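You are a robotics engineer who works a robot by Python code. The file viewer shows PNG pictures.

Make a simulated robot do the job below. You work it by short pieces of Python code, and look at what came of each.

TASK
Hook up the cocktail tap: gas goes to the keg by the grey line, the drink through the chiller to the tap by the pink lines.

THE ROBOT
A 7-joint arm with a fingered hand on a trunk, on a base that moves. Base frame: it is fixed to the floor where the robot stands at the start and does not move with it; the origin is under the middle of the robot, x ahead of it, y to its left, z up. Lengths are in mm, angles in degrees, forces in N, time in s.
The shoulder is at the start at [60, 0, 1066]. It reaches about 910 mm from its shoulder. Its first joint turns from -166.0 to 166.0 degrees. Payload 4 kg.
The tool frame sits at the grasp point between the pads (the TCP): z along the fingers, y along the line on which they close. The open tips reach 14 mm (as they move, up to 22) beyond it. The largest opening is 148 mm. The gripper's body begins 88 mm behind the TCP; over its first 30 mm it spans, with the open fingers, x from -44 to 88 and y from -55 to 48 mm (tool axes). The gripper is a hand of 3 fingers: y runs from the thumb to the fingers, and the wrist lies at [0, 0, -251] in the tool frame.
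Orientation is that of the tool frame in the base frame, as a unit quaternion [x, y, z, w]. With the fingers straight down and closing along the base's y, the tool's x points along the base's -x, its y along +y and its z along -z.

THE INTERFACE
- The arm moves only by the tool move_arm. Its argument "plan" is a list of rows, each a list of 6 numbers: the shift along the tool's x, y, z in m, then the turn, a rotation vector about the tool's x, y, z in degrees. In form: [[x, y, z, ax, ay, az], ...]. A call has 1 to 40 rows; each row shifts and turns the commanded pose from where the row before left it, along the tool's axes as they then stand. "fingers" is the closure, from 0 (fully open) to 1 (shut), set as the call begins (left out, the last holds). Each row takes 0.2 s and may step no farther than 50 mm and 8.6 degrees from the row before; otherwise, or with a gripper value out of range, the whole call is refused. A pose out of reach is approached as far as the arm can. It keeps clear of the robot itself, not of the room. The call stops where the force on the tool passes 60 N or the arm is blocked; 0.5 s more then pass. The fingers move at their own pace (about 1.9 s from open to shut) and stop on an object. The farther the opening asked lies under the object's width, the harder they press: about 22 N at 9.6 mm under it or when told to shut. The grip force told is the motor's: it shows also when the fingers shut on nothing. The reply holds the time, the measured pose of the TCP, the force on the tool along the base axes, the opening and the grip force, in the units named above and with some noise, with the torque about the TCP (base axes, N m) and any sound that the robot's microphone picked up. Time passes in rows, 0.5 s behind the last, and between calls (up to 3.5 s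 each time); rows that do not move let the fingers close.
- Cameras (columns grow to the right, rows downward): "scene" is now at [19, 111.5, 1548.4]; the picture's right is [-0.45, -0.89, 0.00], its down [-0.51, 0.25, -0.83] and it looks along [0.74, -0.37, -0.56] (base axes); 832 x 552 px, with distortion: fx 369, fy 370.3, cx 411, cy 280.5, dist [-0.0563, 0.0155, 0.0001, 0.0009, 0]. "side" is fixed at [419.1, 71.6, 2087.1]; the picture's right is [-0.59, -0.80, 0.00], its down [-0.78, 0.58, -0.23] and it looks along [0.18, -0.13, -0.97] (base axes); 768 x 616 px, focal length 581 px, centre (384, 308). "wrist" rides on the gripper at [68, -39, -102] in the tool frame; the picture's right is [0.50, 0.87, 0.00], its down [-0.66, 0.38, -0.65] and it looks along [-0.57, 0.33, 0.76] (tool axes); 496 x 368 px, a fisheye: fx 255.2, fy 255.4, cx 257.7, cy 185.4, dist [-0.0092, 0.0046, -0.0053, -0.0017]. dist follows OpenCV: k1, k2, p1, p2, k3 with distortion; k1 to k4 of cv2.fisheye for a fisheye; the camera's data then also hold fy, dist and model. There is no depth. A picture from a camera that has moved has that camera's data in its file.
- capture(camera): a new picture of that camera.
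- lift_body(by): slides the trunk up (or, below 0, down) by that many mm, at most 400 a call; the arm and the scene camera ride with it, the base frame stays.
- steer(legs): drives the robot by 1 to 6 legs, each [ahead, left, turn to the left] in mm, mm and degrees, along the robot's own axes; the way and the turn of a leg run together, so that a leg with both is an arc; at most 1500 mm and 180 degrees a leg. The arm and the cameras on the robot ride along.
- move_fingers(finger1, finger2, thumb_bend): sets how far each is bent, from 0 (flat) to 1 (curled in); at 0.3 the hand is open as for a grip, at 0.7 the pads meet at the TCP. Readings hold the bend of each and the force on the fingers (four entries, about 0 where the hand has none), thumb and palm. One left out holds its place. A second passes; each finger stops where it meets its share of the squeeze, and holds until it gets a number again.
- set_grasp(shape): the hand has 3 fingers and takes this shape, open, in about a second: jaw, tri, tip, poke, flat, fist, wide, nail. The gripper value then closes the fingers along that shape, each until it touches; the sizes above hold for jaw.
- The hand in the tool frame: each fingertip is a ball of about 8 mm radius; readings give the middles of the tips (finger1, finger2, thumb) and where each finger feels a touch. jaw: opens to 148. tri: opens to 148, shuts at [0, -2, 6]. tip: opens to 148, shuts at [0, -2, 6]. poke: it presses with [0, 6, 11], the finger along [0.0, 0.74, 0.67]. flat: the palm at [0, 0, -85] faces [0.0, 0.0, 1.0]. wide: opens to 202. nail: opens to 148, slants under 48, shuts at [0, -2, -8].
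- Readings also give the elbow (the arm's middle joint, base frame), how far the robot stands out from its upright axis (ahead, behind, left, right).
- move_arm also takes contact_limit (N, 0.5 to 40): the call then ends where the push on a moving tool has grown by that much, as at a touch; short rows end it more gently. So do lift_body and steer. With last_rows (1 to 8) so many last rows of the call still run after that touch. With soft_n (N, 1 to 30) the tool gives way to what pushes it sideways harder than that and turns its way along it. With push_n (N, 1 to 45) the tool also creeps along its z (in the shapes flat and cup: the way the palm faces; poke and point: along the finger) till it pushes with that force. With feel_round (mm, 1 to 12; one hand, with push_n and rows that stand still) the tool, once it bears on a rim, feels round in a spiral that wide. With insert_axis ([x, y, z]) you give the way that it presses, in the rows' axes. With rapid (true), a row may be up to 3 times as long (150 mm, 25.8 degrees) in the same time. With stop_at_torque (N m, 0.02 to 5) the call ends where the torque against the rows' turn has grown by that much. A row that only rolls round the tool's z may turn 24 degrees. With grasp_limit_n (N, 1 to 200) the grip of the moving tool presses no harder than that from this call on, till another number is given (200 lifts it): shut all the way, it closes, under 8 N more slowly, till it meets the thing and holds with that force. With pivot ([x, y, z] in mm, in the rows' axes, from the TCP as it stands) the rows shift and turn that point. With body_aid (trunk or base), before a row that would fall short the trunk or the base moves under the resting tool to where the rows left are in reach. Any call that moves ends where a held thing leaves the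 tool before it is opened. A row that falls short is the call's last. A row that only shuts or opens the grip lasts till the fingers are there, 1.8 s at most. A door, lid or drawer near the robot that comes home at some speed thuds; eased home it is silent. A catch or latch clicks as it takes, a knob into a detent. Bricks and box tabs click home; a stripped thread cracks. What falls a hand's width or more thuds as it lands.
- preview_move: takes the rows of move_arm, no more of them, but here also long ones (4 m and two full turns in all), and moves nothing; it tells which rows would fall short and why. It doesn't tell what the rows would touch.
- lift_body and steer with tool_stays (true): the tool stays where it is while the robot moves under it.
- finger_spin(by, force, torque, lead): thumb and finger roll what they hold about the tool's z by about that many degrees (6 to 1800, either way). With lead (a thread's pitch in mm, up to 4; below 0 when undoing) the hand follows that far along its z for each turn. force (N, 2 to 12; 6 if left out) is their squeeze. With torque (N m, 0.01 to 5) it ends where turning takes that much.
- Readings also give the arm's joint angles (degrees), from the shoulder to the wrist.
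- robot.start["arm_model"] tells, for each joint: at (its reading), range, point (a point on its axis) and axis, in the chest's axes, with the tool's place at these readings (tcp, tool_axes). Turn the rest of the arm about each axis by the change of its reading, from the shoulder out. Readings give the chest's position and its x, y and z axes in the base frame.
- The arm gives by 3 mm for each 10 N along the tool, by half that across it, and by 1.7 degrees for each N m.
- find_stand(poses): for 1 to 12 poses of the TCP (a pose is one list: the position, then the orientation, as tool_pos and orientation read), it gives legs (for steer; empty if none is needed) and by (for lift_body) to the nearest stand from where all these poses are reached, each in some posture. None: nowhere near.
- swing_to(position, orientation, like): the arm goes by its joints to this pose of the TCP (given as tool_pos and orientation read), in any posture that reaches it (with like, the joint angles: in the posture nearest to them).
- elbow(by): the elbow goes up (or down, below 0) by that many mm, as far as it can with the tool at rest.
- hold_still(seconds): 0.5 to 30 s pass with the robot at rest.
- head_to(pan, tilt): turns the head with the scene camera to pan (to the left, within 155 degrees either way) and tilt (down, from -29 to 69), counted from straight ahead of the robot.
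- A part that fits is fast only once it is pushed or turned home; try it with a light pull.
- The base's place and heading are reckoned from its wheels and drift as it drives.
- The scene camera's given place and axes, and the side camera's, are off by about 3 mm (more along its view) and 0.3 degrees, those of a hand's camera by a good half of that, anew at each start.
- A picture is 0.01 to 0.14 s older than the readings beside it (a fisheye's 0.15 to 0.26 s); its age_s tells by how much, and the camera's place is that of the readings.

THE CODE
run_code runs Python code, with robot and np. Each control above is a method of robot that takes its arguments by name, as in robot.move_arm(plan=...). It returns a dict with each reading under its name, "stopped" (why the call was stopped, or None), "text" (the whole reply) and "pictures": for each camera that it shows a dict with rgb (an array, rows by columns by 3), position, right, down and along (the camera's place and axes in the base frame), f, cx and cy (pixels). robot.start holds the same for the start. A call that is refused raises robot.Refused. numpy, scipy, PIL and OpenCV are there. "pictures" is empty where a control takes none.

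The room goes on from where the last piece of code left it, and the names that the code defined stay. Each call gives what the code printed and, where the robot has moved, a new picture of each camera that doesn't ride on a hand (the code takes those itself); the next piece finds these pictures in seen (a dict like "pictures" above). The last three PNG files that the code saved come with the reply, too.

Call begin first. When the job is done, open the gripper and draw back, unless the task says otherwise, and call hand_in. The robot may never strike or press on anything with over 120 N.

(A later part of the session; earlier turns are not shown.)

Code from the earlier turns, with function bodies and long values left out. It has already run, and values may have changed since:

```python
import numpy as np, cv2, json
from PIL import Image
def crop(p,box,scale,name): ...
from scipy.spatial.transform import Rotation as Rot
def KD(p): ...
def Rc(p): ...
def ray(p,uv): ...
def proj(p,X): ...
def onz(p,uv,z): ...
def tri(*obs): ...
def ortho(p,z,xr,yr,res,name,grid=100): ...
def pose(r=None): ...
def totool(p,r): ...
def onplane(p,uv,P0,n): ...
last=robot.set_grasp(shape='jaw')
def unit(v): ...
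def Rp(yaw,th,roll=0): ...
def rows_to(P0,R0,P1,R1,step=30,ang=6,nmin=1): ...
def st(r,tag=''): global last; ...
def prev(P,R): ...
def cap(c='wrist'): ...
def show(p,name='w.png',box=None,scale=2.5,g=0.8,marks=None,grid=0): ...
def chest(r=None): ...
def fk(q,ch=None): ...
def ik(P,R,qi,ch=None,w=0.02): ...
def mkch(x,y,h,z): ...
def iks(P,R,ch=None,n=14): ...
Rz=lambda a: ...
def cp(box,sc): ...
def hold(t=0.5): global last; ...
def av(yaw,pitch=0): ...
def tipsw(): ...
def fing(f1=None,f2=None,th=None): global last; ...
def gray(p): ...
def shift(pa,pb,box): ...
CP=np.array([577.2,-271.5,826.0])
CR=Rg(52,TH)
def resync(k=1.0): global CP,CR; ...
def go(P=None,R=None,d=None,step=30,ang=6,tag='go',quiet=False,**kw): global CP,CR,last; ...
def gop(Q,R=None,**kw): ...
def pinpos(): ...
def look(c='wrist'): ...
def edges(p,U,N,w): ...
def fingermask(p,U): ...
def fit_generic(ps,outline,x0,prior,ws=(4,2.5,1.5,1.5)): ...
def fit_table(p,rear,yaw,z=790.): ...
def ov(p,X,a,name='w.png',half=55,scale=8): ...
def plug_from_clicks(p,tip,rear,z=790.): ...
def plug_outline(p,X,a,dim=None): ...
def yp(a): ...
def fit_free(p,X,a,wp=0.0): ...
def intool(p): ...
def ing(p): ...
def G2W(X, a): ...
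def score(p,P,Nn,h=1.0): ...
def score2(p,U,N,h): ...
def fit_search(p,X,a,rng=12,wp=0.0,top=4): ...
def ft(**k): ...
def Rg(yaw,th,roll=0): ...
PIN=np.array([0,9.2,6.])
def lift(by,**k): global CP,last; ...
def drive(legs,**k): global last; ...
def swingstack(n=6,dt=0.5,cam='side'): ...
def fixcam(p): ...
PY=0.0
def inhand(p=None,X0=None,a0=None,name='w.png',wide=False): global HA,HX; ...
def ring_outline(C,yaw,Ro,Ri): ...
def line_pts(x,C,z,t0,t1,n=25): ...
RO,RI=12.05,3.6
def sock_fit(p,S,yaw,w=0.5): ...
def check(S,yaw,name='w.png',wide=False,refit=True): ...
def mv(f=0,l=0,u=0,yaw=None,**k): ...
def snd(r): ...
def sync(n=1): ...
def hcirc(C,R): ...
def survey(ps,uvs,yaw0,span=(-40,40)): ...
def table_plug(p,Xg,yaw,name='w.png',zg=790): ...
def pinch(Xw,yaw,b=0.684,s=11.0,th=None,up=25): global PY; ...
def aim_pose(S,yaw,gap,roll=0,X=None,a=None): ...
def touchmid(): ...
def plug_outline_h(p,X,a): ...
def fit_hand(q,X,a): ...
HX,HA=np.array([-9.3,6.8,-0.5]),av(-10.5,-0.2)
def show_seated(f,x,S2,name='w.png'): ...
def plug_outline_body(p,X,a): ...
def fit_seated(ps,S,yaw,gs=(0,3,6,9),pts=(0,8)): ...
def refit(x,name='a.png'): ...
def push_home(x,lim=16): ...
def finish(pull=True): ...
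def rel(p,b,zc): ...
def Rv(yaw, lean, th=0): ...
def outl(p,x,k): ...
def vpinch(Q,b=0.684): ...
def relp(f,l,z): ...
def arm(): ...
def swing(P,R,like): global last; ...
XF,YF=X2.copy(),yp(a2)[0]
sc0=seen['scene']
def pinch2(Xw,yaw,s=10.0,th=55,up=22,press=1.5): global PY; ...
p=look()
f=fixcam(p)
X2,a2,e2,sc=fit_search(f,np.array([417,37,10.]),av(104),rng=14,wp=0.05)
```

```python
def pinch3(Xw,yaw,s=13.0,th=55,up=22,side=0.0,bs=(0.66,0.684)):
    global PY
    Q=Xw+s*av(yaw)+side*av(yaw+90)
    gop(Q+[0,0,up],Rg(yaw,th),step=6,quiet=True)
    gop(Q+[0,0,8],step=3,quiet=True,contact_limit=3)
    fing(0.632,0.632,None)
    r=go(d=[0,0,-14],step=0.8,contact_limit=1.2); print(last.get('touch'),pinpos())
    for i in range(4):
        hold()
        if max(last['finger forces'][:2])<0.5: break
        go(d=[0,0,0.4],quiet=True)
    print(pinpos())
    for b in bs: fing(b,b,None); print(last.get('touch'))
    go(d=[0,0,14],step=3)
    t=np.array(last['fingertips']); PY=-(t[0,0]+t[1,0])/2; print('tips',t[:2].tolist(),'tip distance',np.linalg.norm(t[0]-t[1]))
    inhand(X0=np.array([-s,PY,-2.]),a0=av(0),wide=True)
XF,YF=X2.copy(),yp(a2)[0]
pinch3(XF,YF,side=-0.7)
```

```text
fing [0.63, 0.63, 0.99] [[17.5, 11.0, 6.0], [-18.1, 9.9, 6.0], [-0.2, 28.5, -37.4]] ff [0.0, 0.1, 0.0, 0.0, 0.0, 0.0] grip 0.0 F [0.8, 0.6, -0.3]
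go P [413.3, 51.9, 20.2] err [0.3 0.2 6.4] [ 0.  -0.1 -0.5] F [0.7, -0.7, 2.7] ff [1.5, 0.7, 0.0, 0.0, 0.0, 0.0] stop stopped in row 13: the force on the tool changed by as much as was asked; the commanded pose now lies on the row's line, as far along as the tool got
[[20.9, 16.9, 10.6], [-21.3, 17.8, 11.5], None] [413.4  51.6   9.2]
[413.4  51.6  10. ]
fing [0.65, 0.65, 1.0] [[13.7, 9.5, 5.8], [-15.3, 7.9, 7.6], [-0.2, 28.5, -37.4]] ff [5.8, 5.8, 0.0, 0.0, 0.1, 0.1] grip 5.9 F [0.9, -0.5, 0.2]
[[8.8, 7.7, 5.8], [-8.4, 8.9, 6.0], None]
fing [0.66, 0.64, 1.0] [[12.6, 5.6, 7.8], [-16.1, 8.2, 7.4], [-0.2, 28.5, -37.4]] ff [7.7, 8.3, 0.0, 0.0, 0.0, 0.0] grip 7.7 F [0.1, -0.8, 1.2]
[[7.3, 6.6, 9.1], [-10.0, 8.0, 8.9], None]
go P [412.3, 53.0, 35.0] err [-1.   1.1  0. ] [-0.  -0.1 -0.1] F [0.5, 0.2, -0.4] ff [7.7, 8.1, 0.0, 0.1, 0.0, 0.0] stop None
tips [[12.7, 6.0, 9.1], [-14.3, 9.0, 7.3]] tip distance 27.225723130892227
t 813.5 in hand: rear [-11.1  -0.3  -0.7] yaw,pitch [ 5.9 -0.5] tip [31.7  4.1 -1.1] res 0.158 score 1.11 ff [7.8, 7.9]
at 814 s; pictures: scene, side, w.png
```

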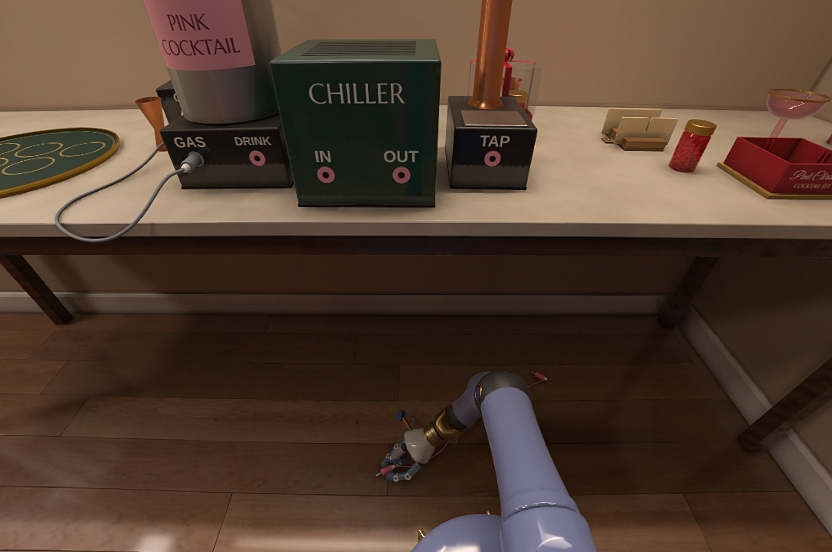

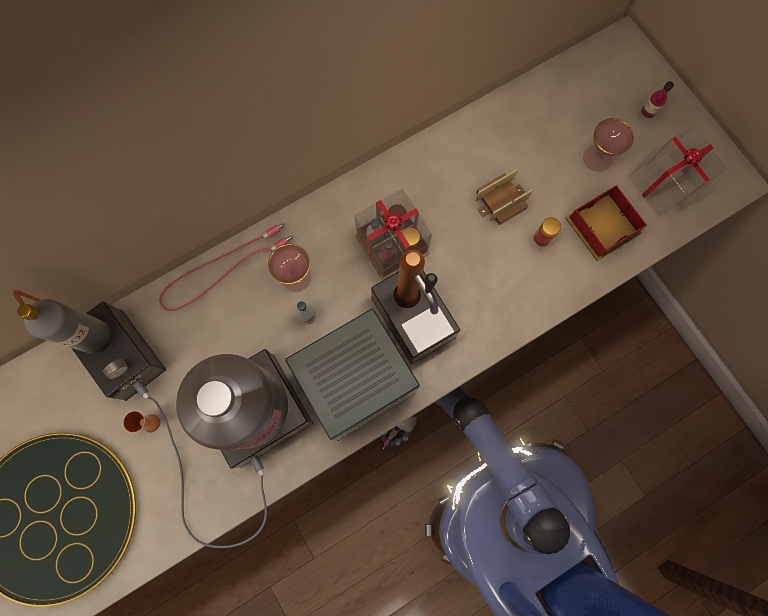

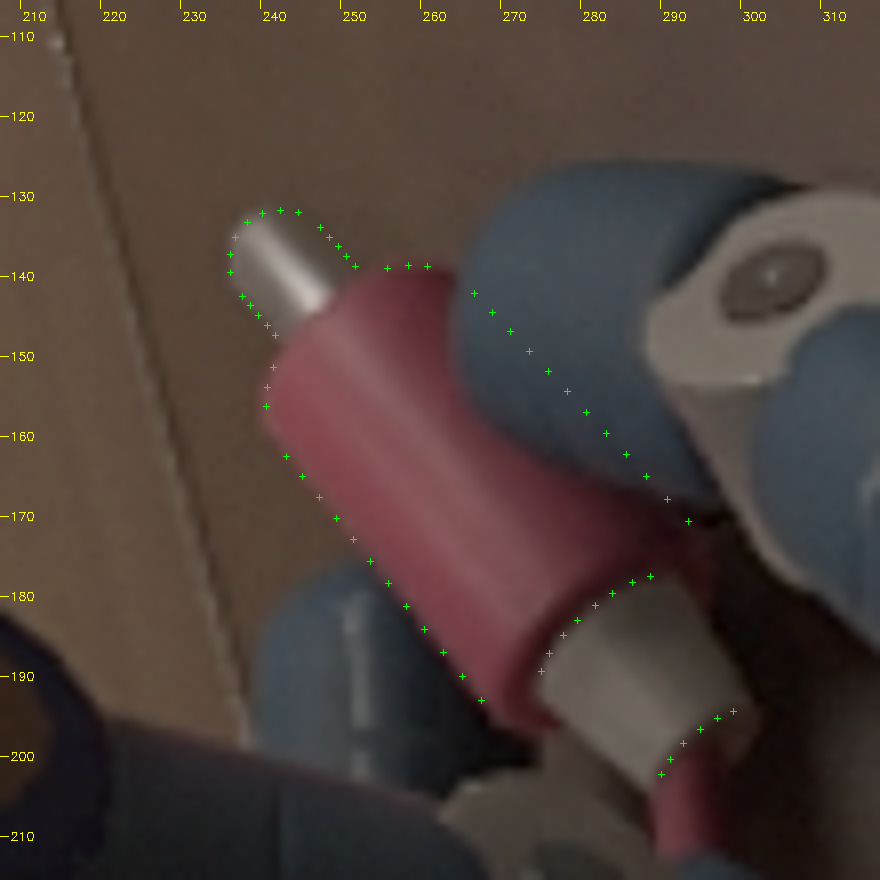

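```python
def sim(way,q,ch,P0,R0,n=6):
    for Q_,R_ in way:
        P_=np.array(Q_,float)-R_@PIN
        for t in np.linspace(0,1,n+1)[1:]:
            Rt=R0@Rot.from_rotvec(t*Rot.from_matrix(R0.T@R_).as_rotvec()).as_matrix()
            q,e=ik(P0+t*(P_-P0),Rt,q,ch)
        pts=fk(q,ch)[2]; print(np.round(Q_),q.round(),round(e,1),'elbow',pts[3].round(),'wrist',pts[5].round(),'d',np.linalg.norm(pts[5]-pts[1]).round())
        P0,R0=P_,R_
    return q,P0,R0
def gos(Q,R=None,n=22,tag='gos',**kw):
    # smooth move of the pinch point
    global CP,CR,last
    R=CR if R is None else R
    Q0,R0=pinpos(),CR.copy(); rv=Rot.from_matrix(R0.T@R).as_rotvec(); Q=np.array(Q,float)
    n=int(max(n,np.ceil(np.linalg.norm(Q-Q0)*1.6/45),np.ceil(np.degrees(np.linalg.norm(rv))*1.6/8)))
    assert n<=40
    rows=[];Pp,Rp_=CP.copy(),R0
    for i in range(1,n+1):
        s=0.5-0.5*np.cos(np.pi*i/n); Rt=R0@Rot.from_rotvec(rv*s).as_matrix(); Pt=Q0+s*(Q-Q0)-Rt@PIN
        rows.append([float(x) for x in list(Rp_.T@(Pt-Pp)/1000)+list(np.degrees(Rot.from_matrix(Rp_.T@Rt).as_rotvec()))]); Pp,Rp_=Pt,Rt
    r=robot.move_arm(plan=rows,**kw); last=r
    e=np.array(r['tool_pos'])-Pp; ea=np.degrees(Rot.from_matrix(pose()[1]@R.T).as_rotvec())
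    if r['stopped'] or np.linalg.norm(e)>6 or np.linalg.norm(ea)>2.5: resync()
    else: CP,CR=Pp,R
    print(tag,'P',r['tool_pos'],'err',e,ea,'ff',r['finger forces'][:2],'tips',r['fingertips'][:2],'stop',r['stopped']); snd(r)
    return r
q=np.array(last['joint angles']); ch=mkch(-200,30,-4.8,1155)
P0,R0,_=fk(q,ch); print(P0)
q1,P1,R1=sim([([280,150,760],Rp(95,70)),([300,0,1000],Rp(65,85)),([320,-200,1250],Rp(35,95))],q,ch,P0,R0)
ch2=mkch(-60,-20,-4.8,1155); P0,R0,_=fk(q1,ch2); print(P0)
q2,P2,R2=sim([([400,-310,1490],Rp(20,100)),([580,-315,1490],Rp(15,100)),([540,-310,1380],Rp(15,90)),([400,-230,1150],Rp(15,70)),([370,-50,950],Rp(15,60))],q1,ch2,P0,R0)
```

```text
[261.7 206.  618.9]
[280 150 760] [19. 84. 12. 83. 54. 67. 19.] 0.0 elbow [ 173. -103. 1155.] wrist [301. -87. 856.] d 544.0
[ 300    0 1000] [ 45.  54.  15. 110.  69.  79.  20.] 0.0 elbow [  55. -195. 1324.] wrist [ 192. -231. 1032.] d 437.0
[ 320 -200 1250] [ 63.  29.  15. 106.  89.  89.  46.] 0.0 elbow [ -58. -150. 1433.] wrist [ 110. -347. 1237.] d 456.0
[ 454.4 -253.9 1258.6]
[ 400 -310 1490] [72.  8. 11. 94. 99. 87. 78.] 0.0 elbow [  26. -102. 1484.] wrist [ 161. -397. 1454.] d 504.0
[ 580 -315 1490] [54. 23. 17. 73. 99. 59. 77.] 0.0 elbow [  95. -160. 1451.] wrist [ 334. -381. 1454.] d 573.0
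[ 540 -310 1380] [57. 19. 15. 91. 95. 63. 68.] 0.0 elbow [  75. -146. 1463.] wrist [ 292. -376. 1389.] d 513.0
[ 400 -230 1150] [ 62.  10.  10. 133.  91.  62.  40.] 0.0 elbow [  41. -106. 1481.] wrist [ 170. -292. 1246.] d 329.0
[370 -50 950] [ 68.  49.  41. 147. 138.  40. -28.] 56.8 elbow [ 104. -278. 1355.] wrist [ 206. -155. 1071.] d 258.0
at 814 s; pictures: none, as the robot has not moved
```

```python
gos([350,55,130],Rp(102,62),n=12)
drive([[-91,106,0]]); arm()
inhand(X0=HX,a0=HA); print(last['fingertips'],last.get('touch'))
```

```text
gos P [349.3, 53.6, 141.6] err [-0.9 -0.4  0.7] [ 0.2 -0.4  0.5] ff [7.7, 7.9] tips [[12.7, 6.0, 9.1], [-15.2, 10.2, 7.8]] stop None
base [-133.0, -12.9, -5.0] tool [268.3, 168.0, 139.0] stop None ff [7.7, 7.9, 0.0, 0.0, 0.0, 0.0]
q [13.6 84.1 14.4 95.2 55.  50.5  9.6] elbow [252.7, -113.8, 570.1] wrist [315. -50. 258.] chest [-131.4, -9.4, 570.8] out [504.0, 336.0, 329.0, 322.0]
t 818.7 in hand: rear [-11.1  -1.   -1.1] yaw,pitch [ 7.6 -0.2] tip [31.6  4.7 -1.3] res 0.11 score 1.16 ff [7.7, 8.0]
[[14.2, 6.6, 9.6], [-15.2, 10.2, 7.8], [-0.2, 28.5, -37.4]] [[8.0, 7.0, 8.7], [-8.8, 9.9, 9.0], None]
at 819 s; pictures: scene, side, w.png
```

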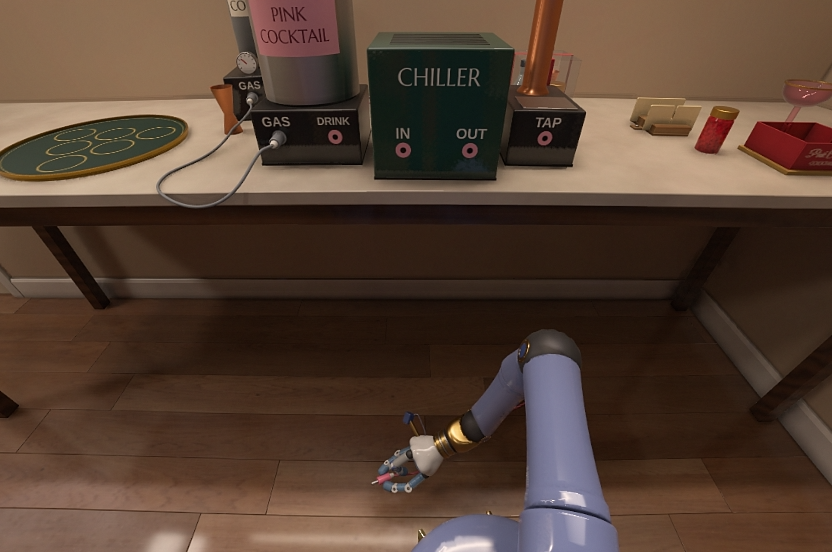

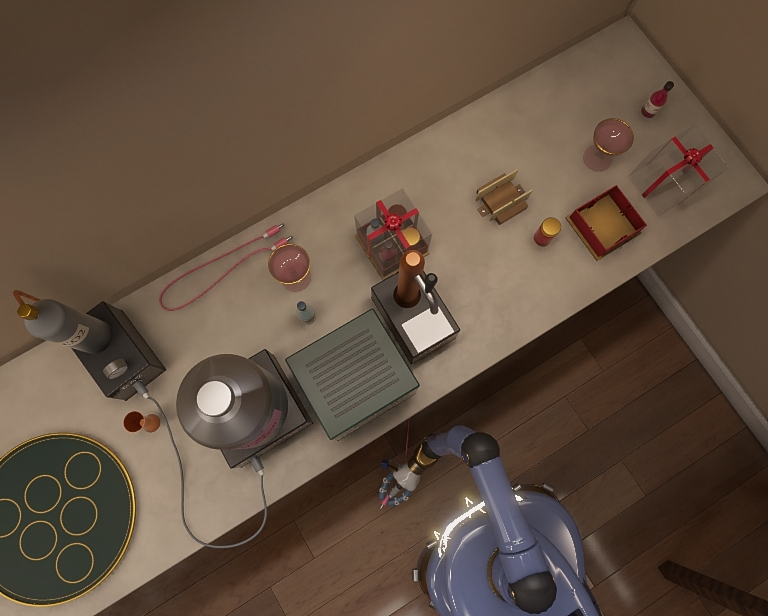

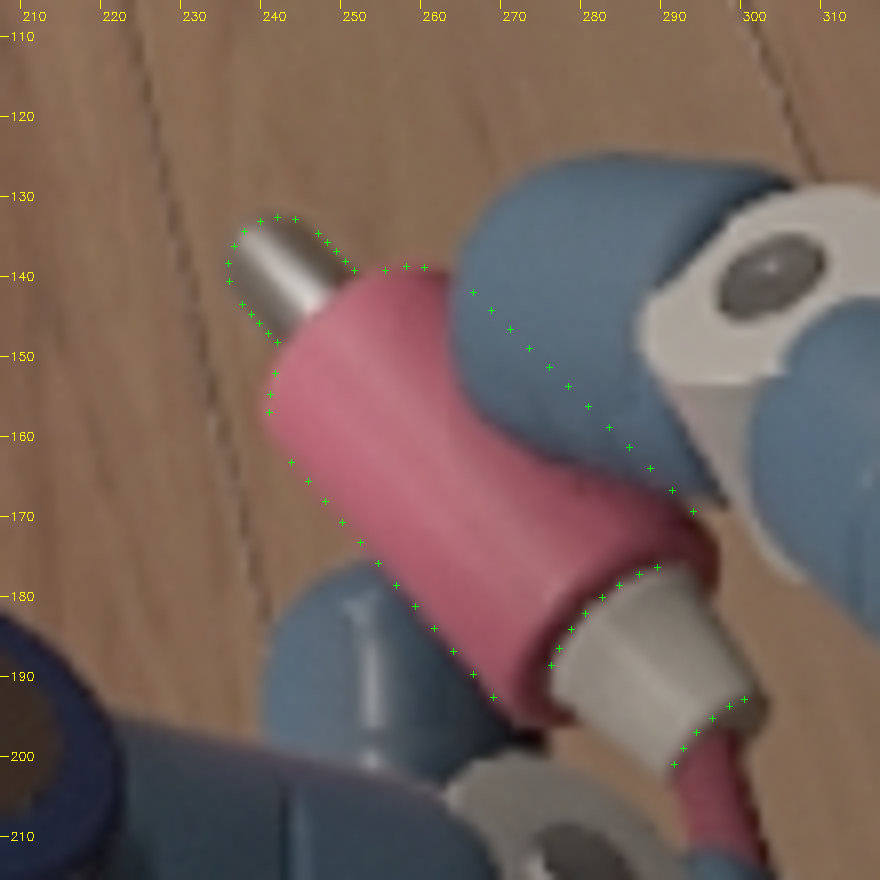

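```python
lift(330)
gos(pinpos()+[10,0,60],Rp(102,88),n=14); arm()
inhand(X0=HX,a0=HA,name=None); print(last['fingertips'],last.get('touch'))
lift(70)
inhand(X0=HX,a0=HA); print(last['fingertips'],last.get('touch'),pinpos())
```

```text
lift [268.6, 167.8, 471.1] [-337.0, 253.0] None
gos P [279.0, 162.1, 529.0] err [-0.6 -1.1 -0.6] [ 0.2  0.3 -0.2] ff [7.5, 7.9] tips [[14.2, 6.6, 9.6], [-15.2, 10.2, 7.8]] stop None
q [19.8 93.7 17.6 82.2 49.8 77.  14.3] elbow [235.4, -145.1, 842.4] wrist [330. -83. 537.] chest [-132.3, -9.4, 898.2] out [521.0, 336.0, 329.0, 322.0]
t 831.3 in hand: rear [-10.5  -1.   -2.5] yaw,pitch [8.3 3.5] tip [31.9  5.2  0.1] res 0.103 score 1.33 ff [7.4, 7.7]
[[14.2, 6.6, 9.6], [-15.2, 10.2, 7.8], [-0.2, 28.5, -37.4]] [[7.8, 7.4, 8.7], [-9.2, 10.0, 7.6], None]
lift [278.4, 161.9, 599.3] [-407.0, 183.0] None
t 833.9 in hand: rear [-10.6  -1.1  -2.7] yaw,pitch [8.4 4.7] tip [31.8  5.2  0.8] res 0.083 score 1.35 ff [7.4, 7.8]
[[14.2, 6.6, 9.6], [-15.2, 10.2, 7.8], [-0.2, 28.5, -37.4]] [[8.0, 7.7, 9.0], [-8.6, 10.5, 8.5], None] [277.2 167.5 589.9]
at 834 s; pictures: scene, side, w.png
```

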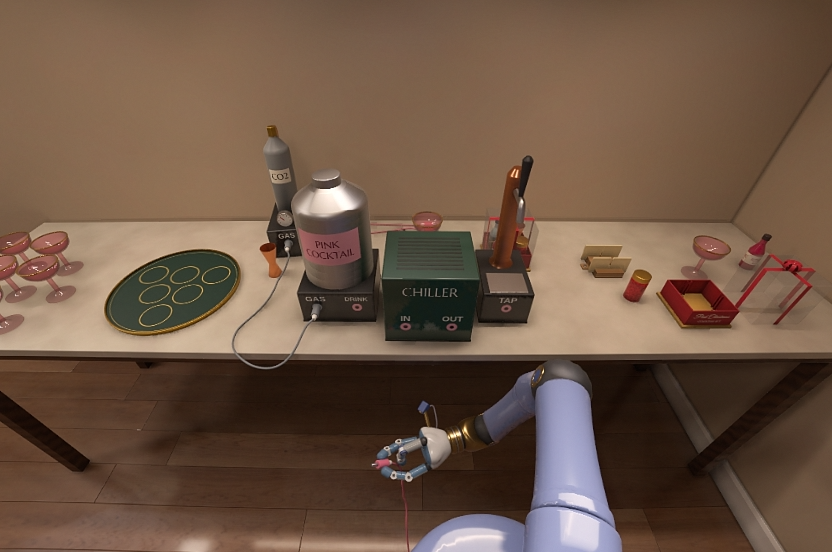

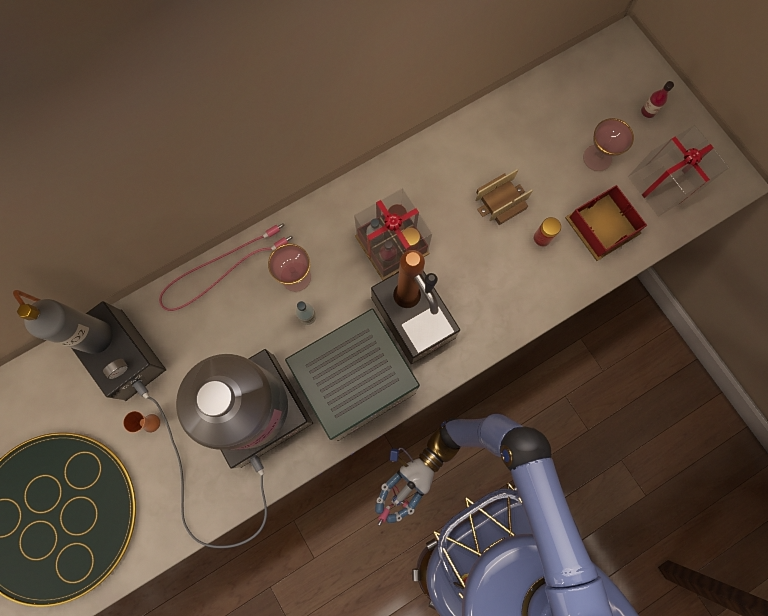

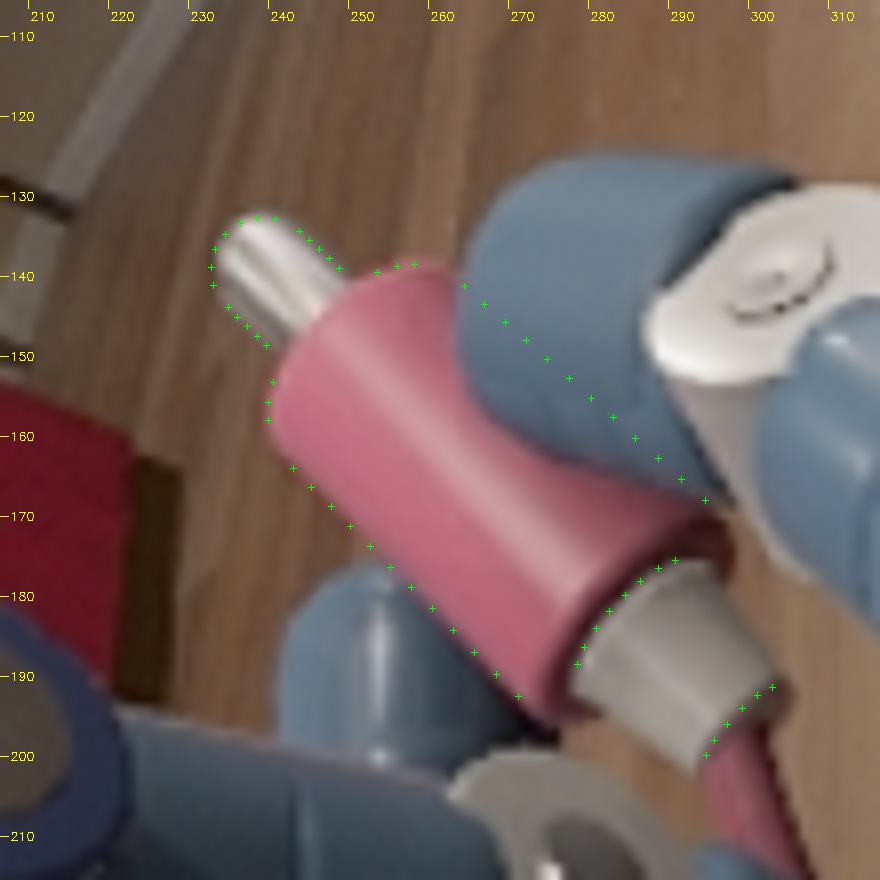

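```python
way=[([300,60,1000],Rp(75,108)),([330,-300,1500],Rp(12,110)),([560,-315,1500],Rp(5,110))]
ch=mkch(-132,-9.4,-4.8,1155); q=np.array(last['joint angles']); P0,R0,_=fk(q,ch)
q1,_,_=sim(way,q,ch,P0,R0)
```

```text
[ 300   60 1000] [ 47.  72.  24. 115.  63.  86.   6.] 0.0 elbow [ 145. -263. 1230.] wrist [ 236. -179.  929.] d 416.0
[ 330 -300 1500] [ 81.   4.  23. 105. 113.  83.  67.] 0.0 elbow [ -54.  -68. 1489.] wrist [  91. -351. 1421.] d 459.0
[ 560 -315 1500] [ 55.  28.  31.  74. 116.  45.  53.] 0.0 elbow [  39. -167. 1436.] wrist [ 317. -336. 1421.] d 570.0
at 834 s; pictures: none, as the robot has not moved
```

```python
gos(pinpos()+[0,0,85],Rp(102,108),n=16)
lift(178)
gos([300,60,1000],Rp(75,110),n=15)
gos([320,-300,1500],Rp(12,110),n=30); arm()
inhand(X0=HX,a0=HA); print(last['fingertips'],last.get('touch'),pinpos())
```

```text
gos P [278.4, 157.8, 681.6] err [-0.6 -1.3 -0.2] [ 0.1 -0.4  0.1] ff [7.4, 7.7] tips [[14.2, 6.6, 9.6], [-14.2, 10.9, 6.5]] stop None
lift [279.3, 158.9, 860.0] [-585.0, 5.0] None
gos P [297.2, 51.6, 1006.0] err [-0.5  0.1 -0.6] [0.2 0.  0.1] ff [7.4, 7.6] tips [[14.2, 6.6, 9.6], [-14.2, 10.9, 6.5]] stop None
gos P [310.0, -300.7, 1508.2] err [-1.4  1.1  1.6] [-0.1 -0.1  0. ] ff [7.1, 7.3] tips [[13.3, 6.1, 9.2], [-14.2, 10.9, 6.5]] stop None
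q [ 81.3   2.3  21.5 105.4 112.5  84.   68.8] elbow [-56.4, -58.5, 1482.8] wrist [  82. -350. 1420.] chest [-130.9, -9.6, 1147.5] out [492.0, 336.0, 329.0, 379.0]
t 853.9 in hand: rear [-11.3  -2.6  -3.9] yaw,pitch [10.2  8.4] tip [30.5  5.   2.4] res 0.06 score 1.25 ff [7.0, 7.3]
[[13.3, 6.1, 9.2], [-14.2, 10.9, 6.5], [-0.2, 28.5, -37.4]] [[7.9, 7.9, 8.6], [-10.0, 10.0, 7.7], None] [ 320. -300. 1500.]
at 854 s; pictures: scene, side, w.png
```

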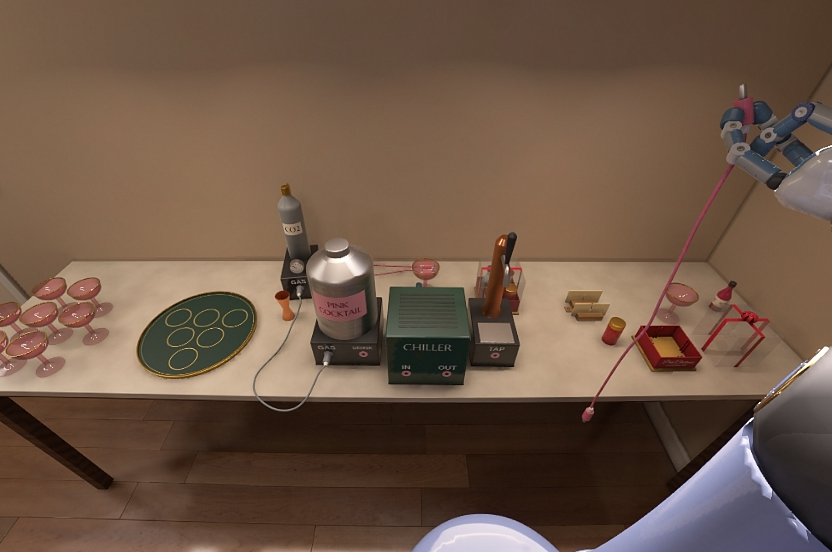

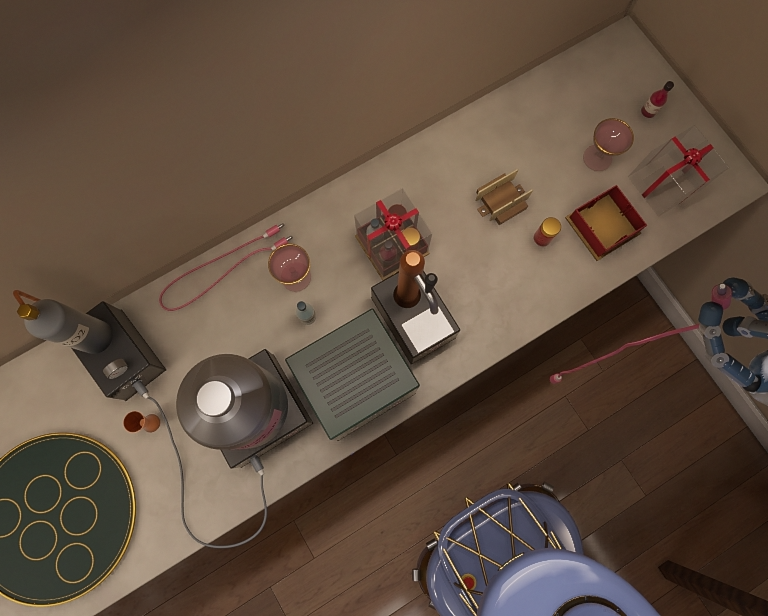

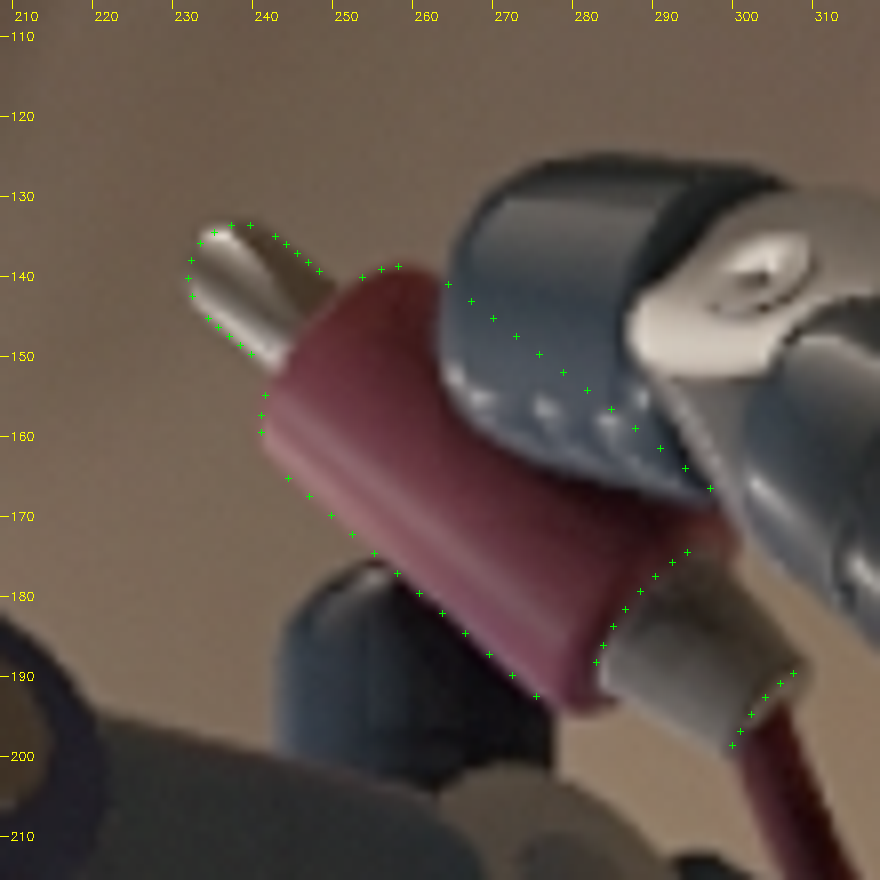

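```python
Xl,e=tri((seen['scene'],(587,415)),(seen['side'],(556,379))); print('low plug',Xl,e)
if Xl[2]>845:
    gos([585,-322,1495],Rp(5,110),n=23); arm()
    ps=[cap('side') for i in range(1)]
```

```text
low plug [ 309.2 -302.3  850.7] [0.6 0.6]
gos P [576.9, -321.5, 1501.2] err [ 0.7  1.3 -0.4] [-0.2  0.2  0.3] ff [7.0, 7.2] tips [[13.3, 6.1, 9.2], [-14.2, 10.9, 6.5]] stop None
q [ 52.2  33.7  32.4  66.3 111.5  41.1  55.1] elbow [61.9, -184.6, 1414.2] wrist [ 342. -344. 1417.] chest [-132.3, -10.3, 1149.8] out [758.0, 336.0, 329.0, 365.0]
at 860 s; pictures: scene, side
```

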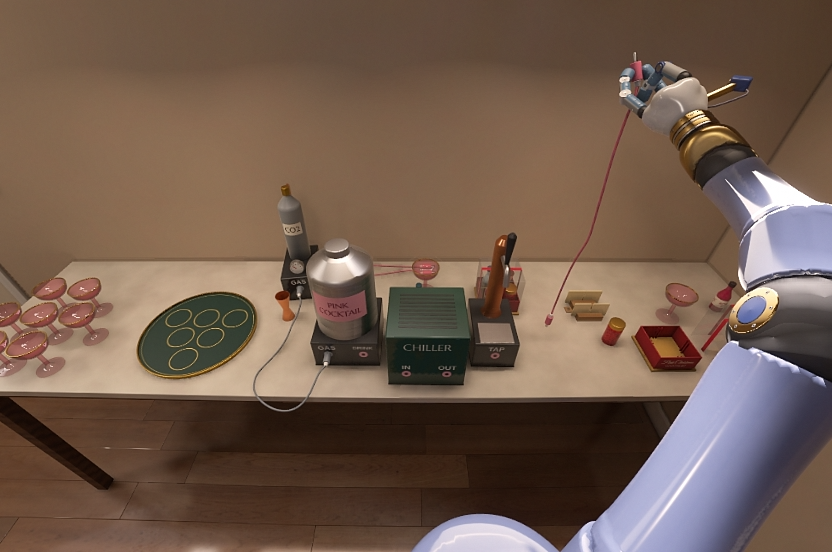

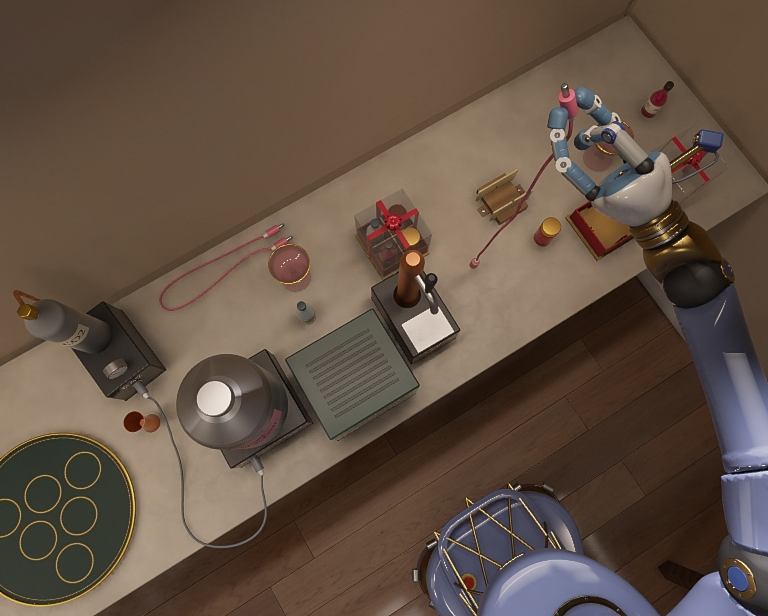

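```python
gos([580,-322,1462],n=12)
gos([490,-315,1385],Rp(5,105),n=16)
inhand(X0=HX,a0=HA,name=None)
s_=cap('scene'); show(s_,'a.png',box=(480,260,640,400),scale=6,grid=20)
```

```text
gos P [572.6, -321.9, 1467.7] err [ 1.4  0.9 -0.9] [-0.3  0.2  0.2] ff [7.0, 7.1] tips [[13.3, 6.1, 9.2], [-14.2, 10.9, 6.5]] stop None
gos P [483.6, -313.6, 1392.3] err [ 1.7  2.1 -0. ] [-0.1 -0.2  0.1] ff [7.0, 7.1] tips [[13.3, 6.1, 9.2], [-14.2, 10.9, 6.5]] stop None
t 870.7 in hand: rear [-10.9  -2.8  -4.9] yaw,pitch [10.5 10.3] tip [30.7  4.9  2.8] res 0.185 score 1.2 ff [7.0, 7.0]
at 871 s; pictures: scene, side, a.png
```

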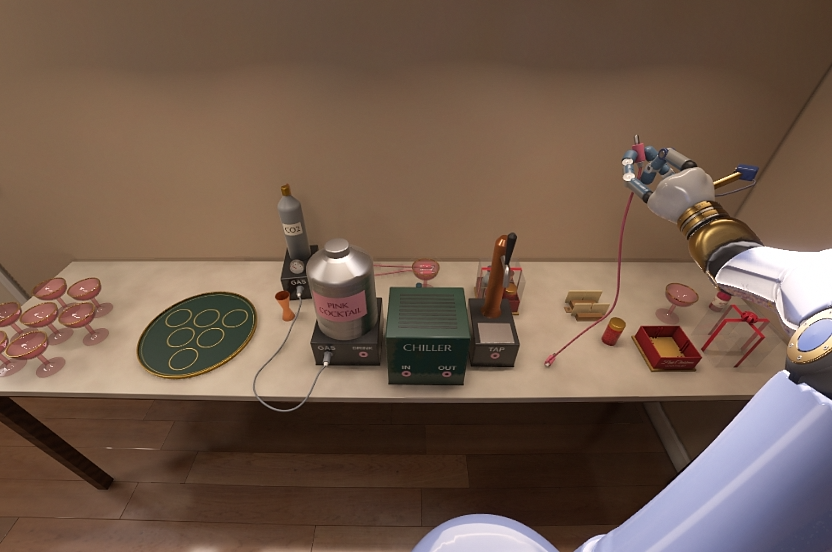

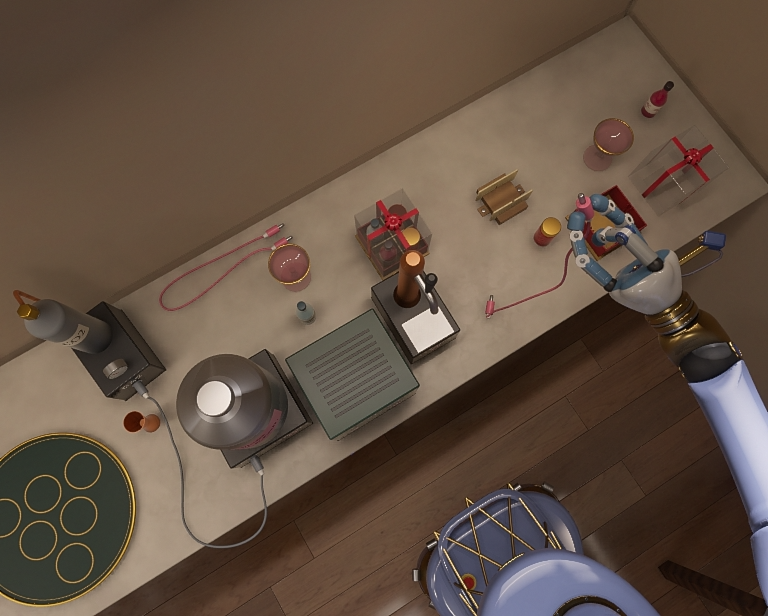

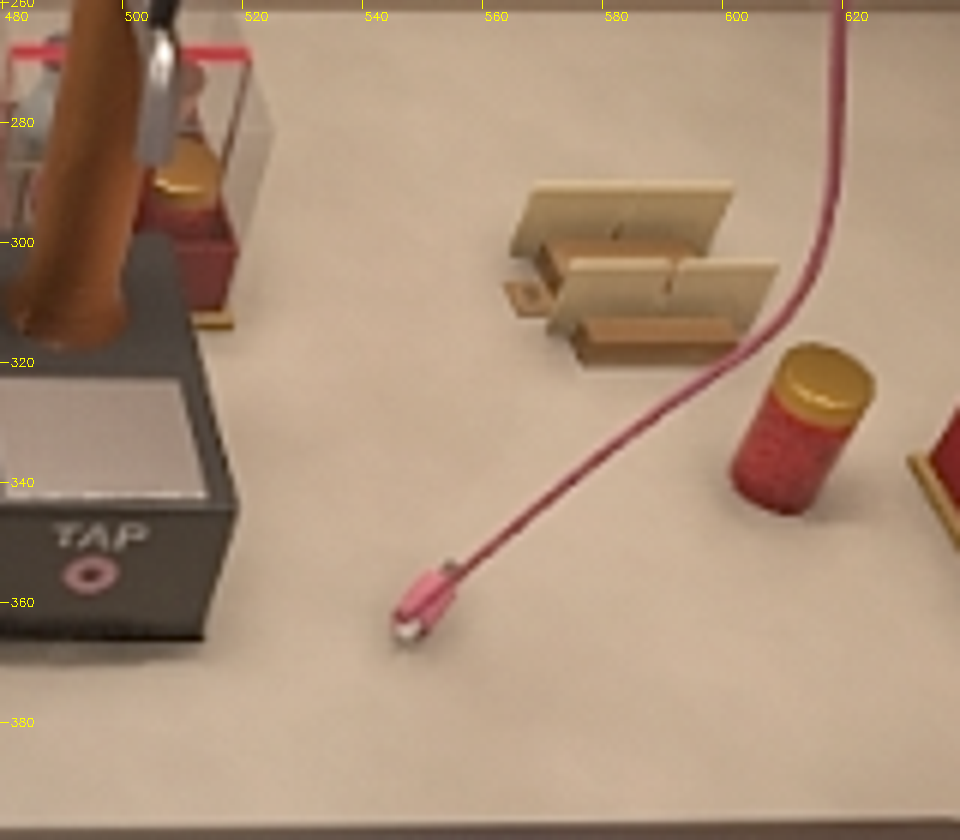

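```python
gos([465,-300,1320],Rp(3,98),n=10)
drive([[-13,150,0]])
gos(pinpos()+[-25,0,-170],Rp(0,85),n=12); arm()
s_=cap('scene'); show(s_,'a.png',box=(420,220,720,420),scale=3.5,grid=20)
```

```text
gos P [459.2, -298.8, 1326.4] err [ 1.4  1.6 -1.9] [-0.4  0.1  0.4] ff [7.0, 7.0] tips [[13.3, 6.1, 9.2], [-14.2, 10.9, 6.5]] stop None
base [-132.5, 140.9, -4.9] tool [457.2, -150.3, 1327.3] stop None ff [6.8, 7.1, 0.0, 0.0, 0.0, 0.1]
gos P [434.4, -150.0, 1158.4] err [ 0.2 -0.  -0.3] [-0.   0.1  0.4] ff [6.9, 6.8] tips [[13.3, 6.1, 9.2], [-14.2, 10.9, 6.5]] stop None
q [ 62.9  28.3  23.2 121.3 122.5  56.7  20.1] elbow [13.0, -35.2, 1430.9] wrist [ 186. -153. 1182.] chest [-131.5, 139.6, 1150.8] out [612.0, 331.0, 329.0, 346.0]
at 881 s; pictures: scene, side, a.png
```

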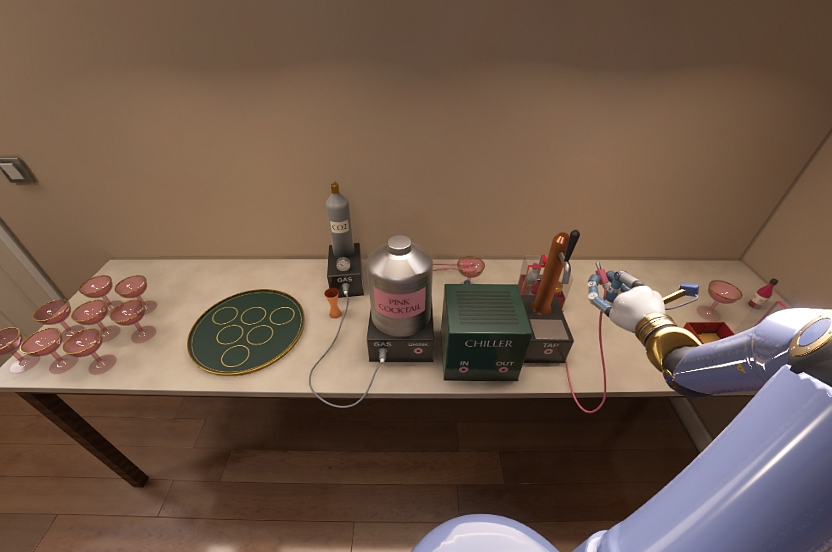

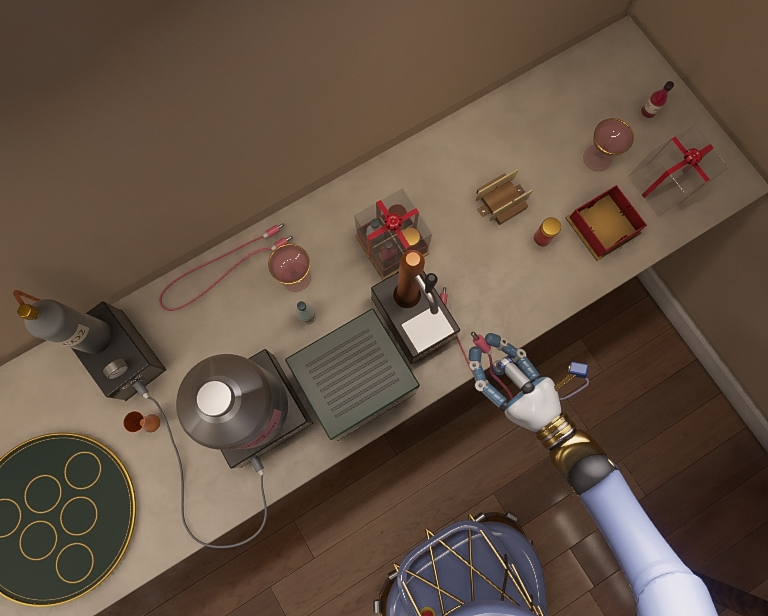

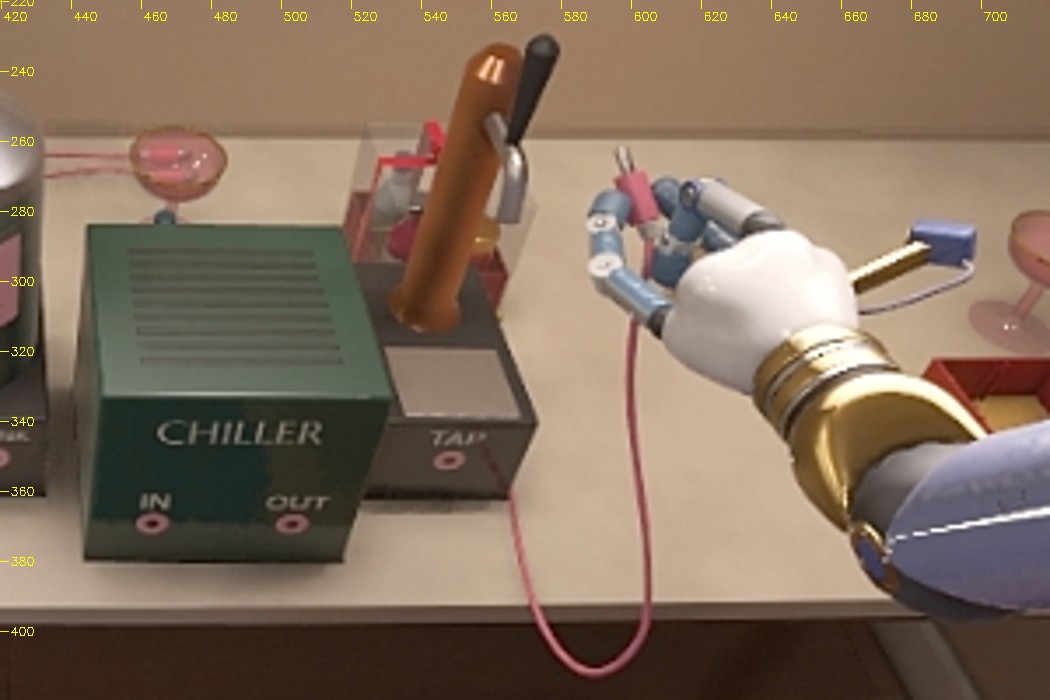

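```python
print(onz(seen['side'],(444,296),790))
gos(pinpos()+[-30,0,-70],Rp(-3,75),n=8)
drive([[-11,130,0]])
gos(pinpos()+[-15,0,-110],Rp(-6,62),n=10)
drive([[-11,130,0]]); arm()
inhand(X0=HX,a0=HA); print(last['fingertips'],last.get('touch'),pinpos())
```

```text
[ 603.2 -236.   790. ]
gos P [407.3, -149.6, 1089.3] err [ 1.3  0.2 -0.2] [-0.1  0.1 -0.1] ff [6.8, 6.6] tips [[13.3, 6.1, 9.2], [-14.2, 10.9, 6.5]] stop None
base [-130.4, 269.2, -5.2] tool [406.5, -20.4, 1089.4] stop None ff [6.9, 6.7, 0.1, 0.0, 0.0, 0.0]
gos P [392.9, -21.7, 979.9] err [-1.  -1.2 -0. ] [ 0.1 -0.1  0. ] ff [6.8, 6.6] tips [[11.9, 5.5, 9.1], [-14.2, 10.9, 6.5]] stop None
base [-132.2, 400.7, -5.3] tool [393.4, 109.5, 980.3] stop None ff [6.7, 6.6, 0.0, 0.0, 0.0, 0.0]
q [ 56.1  38.3  16.1 126.2 132.2  43.4   6.2] elbow [51.7, 191.0, 1393.1] wrist [ 174.  133. 1097.] chest [-131.3, 402.6, 1149.5] out [567.0, 343.0, 329.0, 337.0]
t 890.2 in hand: rear [-10.8  -3.5  -5.5] yaw,pitch [11.6 12.9] tip [30.3  4.9  4.1] res 0.049 score 1.44 ff [6.8, 6.7]
[[11.9, 5.5, 9.1], [-14.2, 10.9, 6.5], [-0.2, 28.5, -37.4]] [[8.3, 7.4, 9.6], [-7.7, 11.5, 8.8], None] [394.4 109.4 969.4]
at 890 s; pictures: scene, side, w.png
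```

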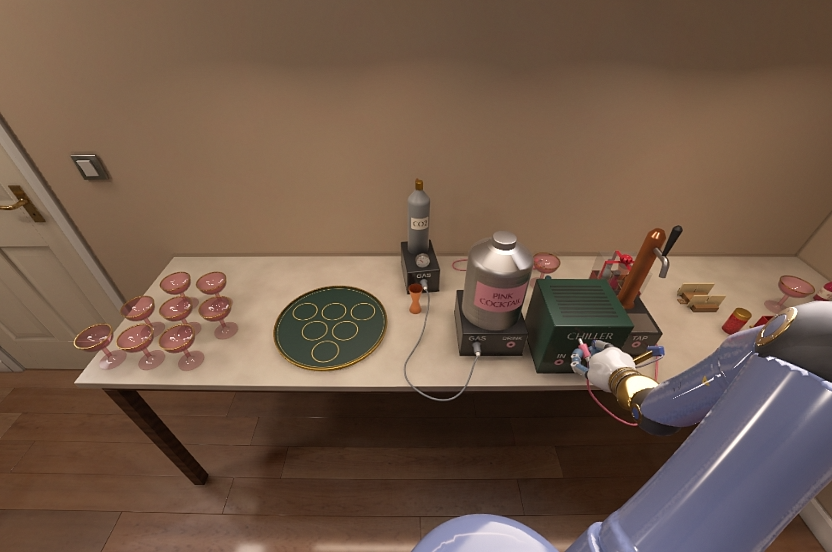

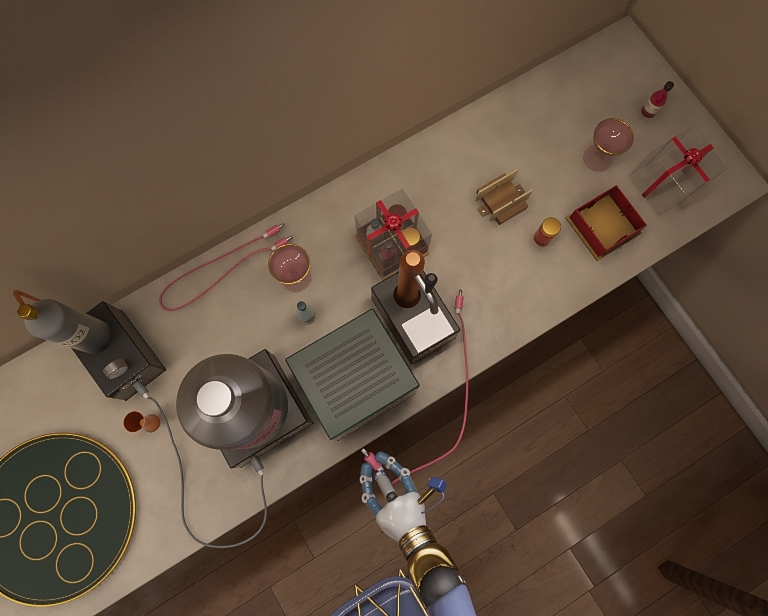

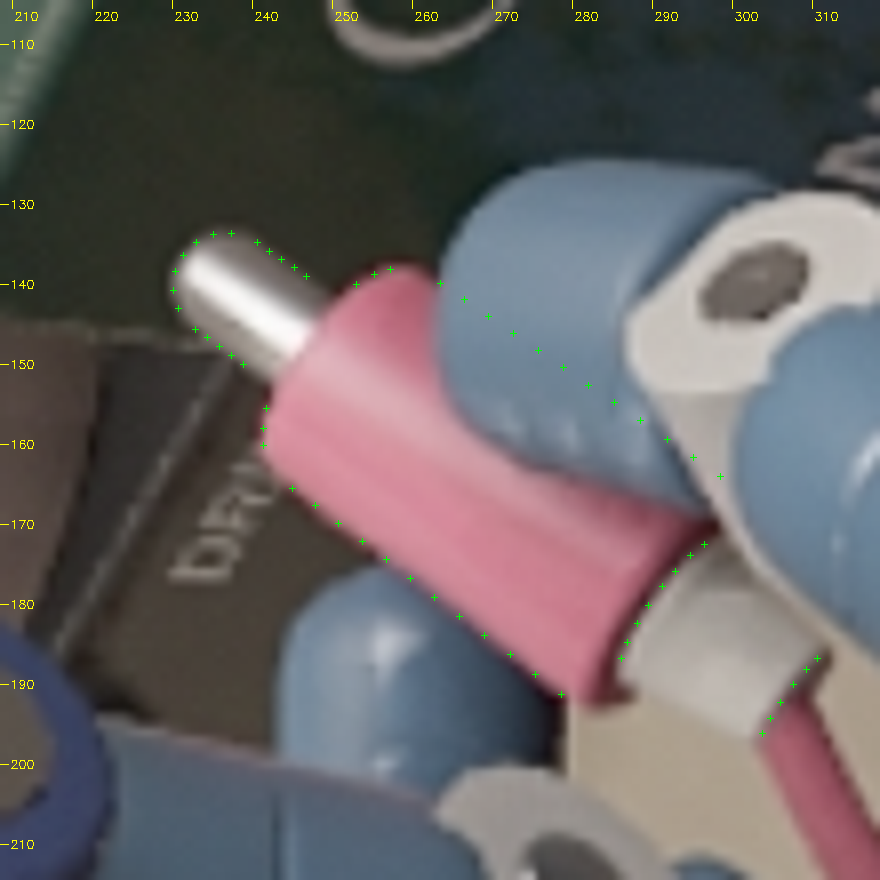

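```python
S=np.array([476.,101.5,831.]); SY=-4.9; RI=4.7
q=np.array(last['joint angles'])
for by,cz in [(402,1150),(480,1150),(480,1030),(402,1030),(480,930)]:
    for gap in (50,-16):
        P,R=aim_pose(S,SY,gap); ch=mkch(-131,by,-5,cz); q2,e=ik(P,R,q,ch); pts=fk(q2,ch)[2]
        print(by,cz,gap,q2.round(),round(e,1),pts[3].round(),pts[5].round())
```

```text
402 1150 50 [ 35.  52.   3. 118. 159.  32.  -1.] 0.0 [ 150.  214. 1330.] [ 233.  165. 1019.]
402 1150 -16 [ 29.  55.   2. 105. 159.  23.   4.] 0.0 [ 175.  230. 1312.] [ 299.  160. 1019.]
480 1150 50 [ 46.  55.   7. 107. 143.  24.   6.] 0.0 [ 119.  247. 1313.] [ 233.  165. 1019.]
480 1150 -16 [ 42.  60.   9.  94. 142.  15.  11.] 0.0 [ 143.  252. 1289.] [ 299.  160. 1019.]
480 1030 50 [ 59.  40.  23. 111. 131.   9.  15.] 0.0 [  48.  265. 1268.] [ 233.  165. 1019.]
480 1030 -16 [ 54.  46.  25.  99. 137.   1.  12.] 0.0 [  79.  255. 1239.] [ 299.  160. 1019.]
402 1030 50 [ 40.  33.   9. 122. 149.  17.   9.] 0.0 [  83.  252. 1295.] [ 233.  165. 1019.]
402 1030 -16 [ 34.  38.   8. 110. 149.  10.  13.] 0.0 [ 116.  251. 1272.] [ 299.  160. 1019.]
480 930 50 [ 30.  26. -13. 109.  77.  23.  83.] 0.0 [  71.  365. 1218.] [ 233.  165. 1019.]
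480 930 -16 [ 64.  39.  41.  96. 147. -13.   0.] 0.0 [  33.  265. 1175.] [ 299.  160. 1019.]
at 890 s; pictures: none, as the robot has not moved
```

```python
drive([[-5,80,0]],tool_stays=True)
P,R=aim_pose(S,SY,45)
ps=[]
for off in [(0,5,25),(-5,-35,0),(0,20,-5)]:
    go(P+Rz(SY)@np.array(off,float),R,step=15,quiet=True); ps.append(fixcam(look()))
arm()
Image.fromarray(np.hstack([show(f,None,box=(170,40,350,220),scale=3,marks=proj(f,ring_outline(S,SY,RO,RI)[0]),grid=20) for f in ps])).save('w.png')
```

```text
base [-129.8, 482.7, -5.4] tool [393.0, 109.2, 979.4] stop None ff [6.7, 6.4, 0.1, 0.0, 0.1, 0.0]
q [ 40.3  55.    2.4 107.8 144.2  26.5   8.5] elbow [137.8, 264.1, 1313.2] wrist [ 241.  182. 1013.] chest [-128.3, 482.3, 1148.0] out [571.0, 342.0, 329.0, 383.0]
at 899 s; pictures: scene, side, w.png
```

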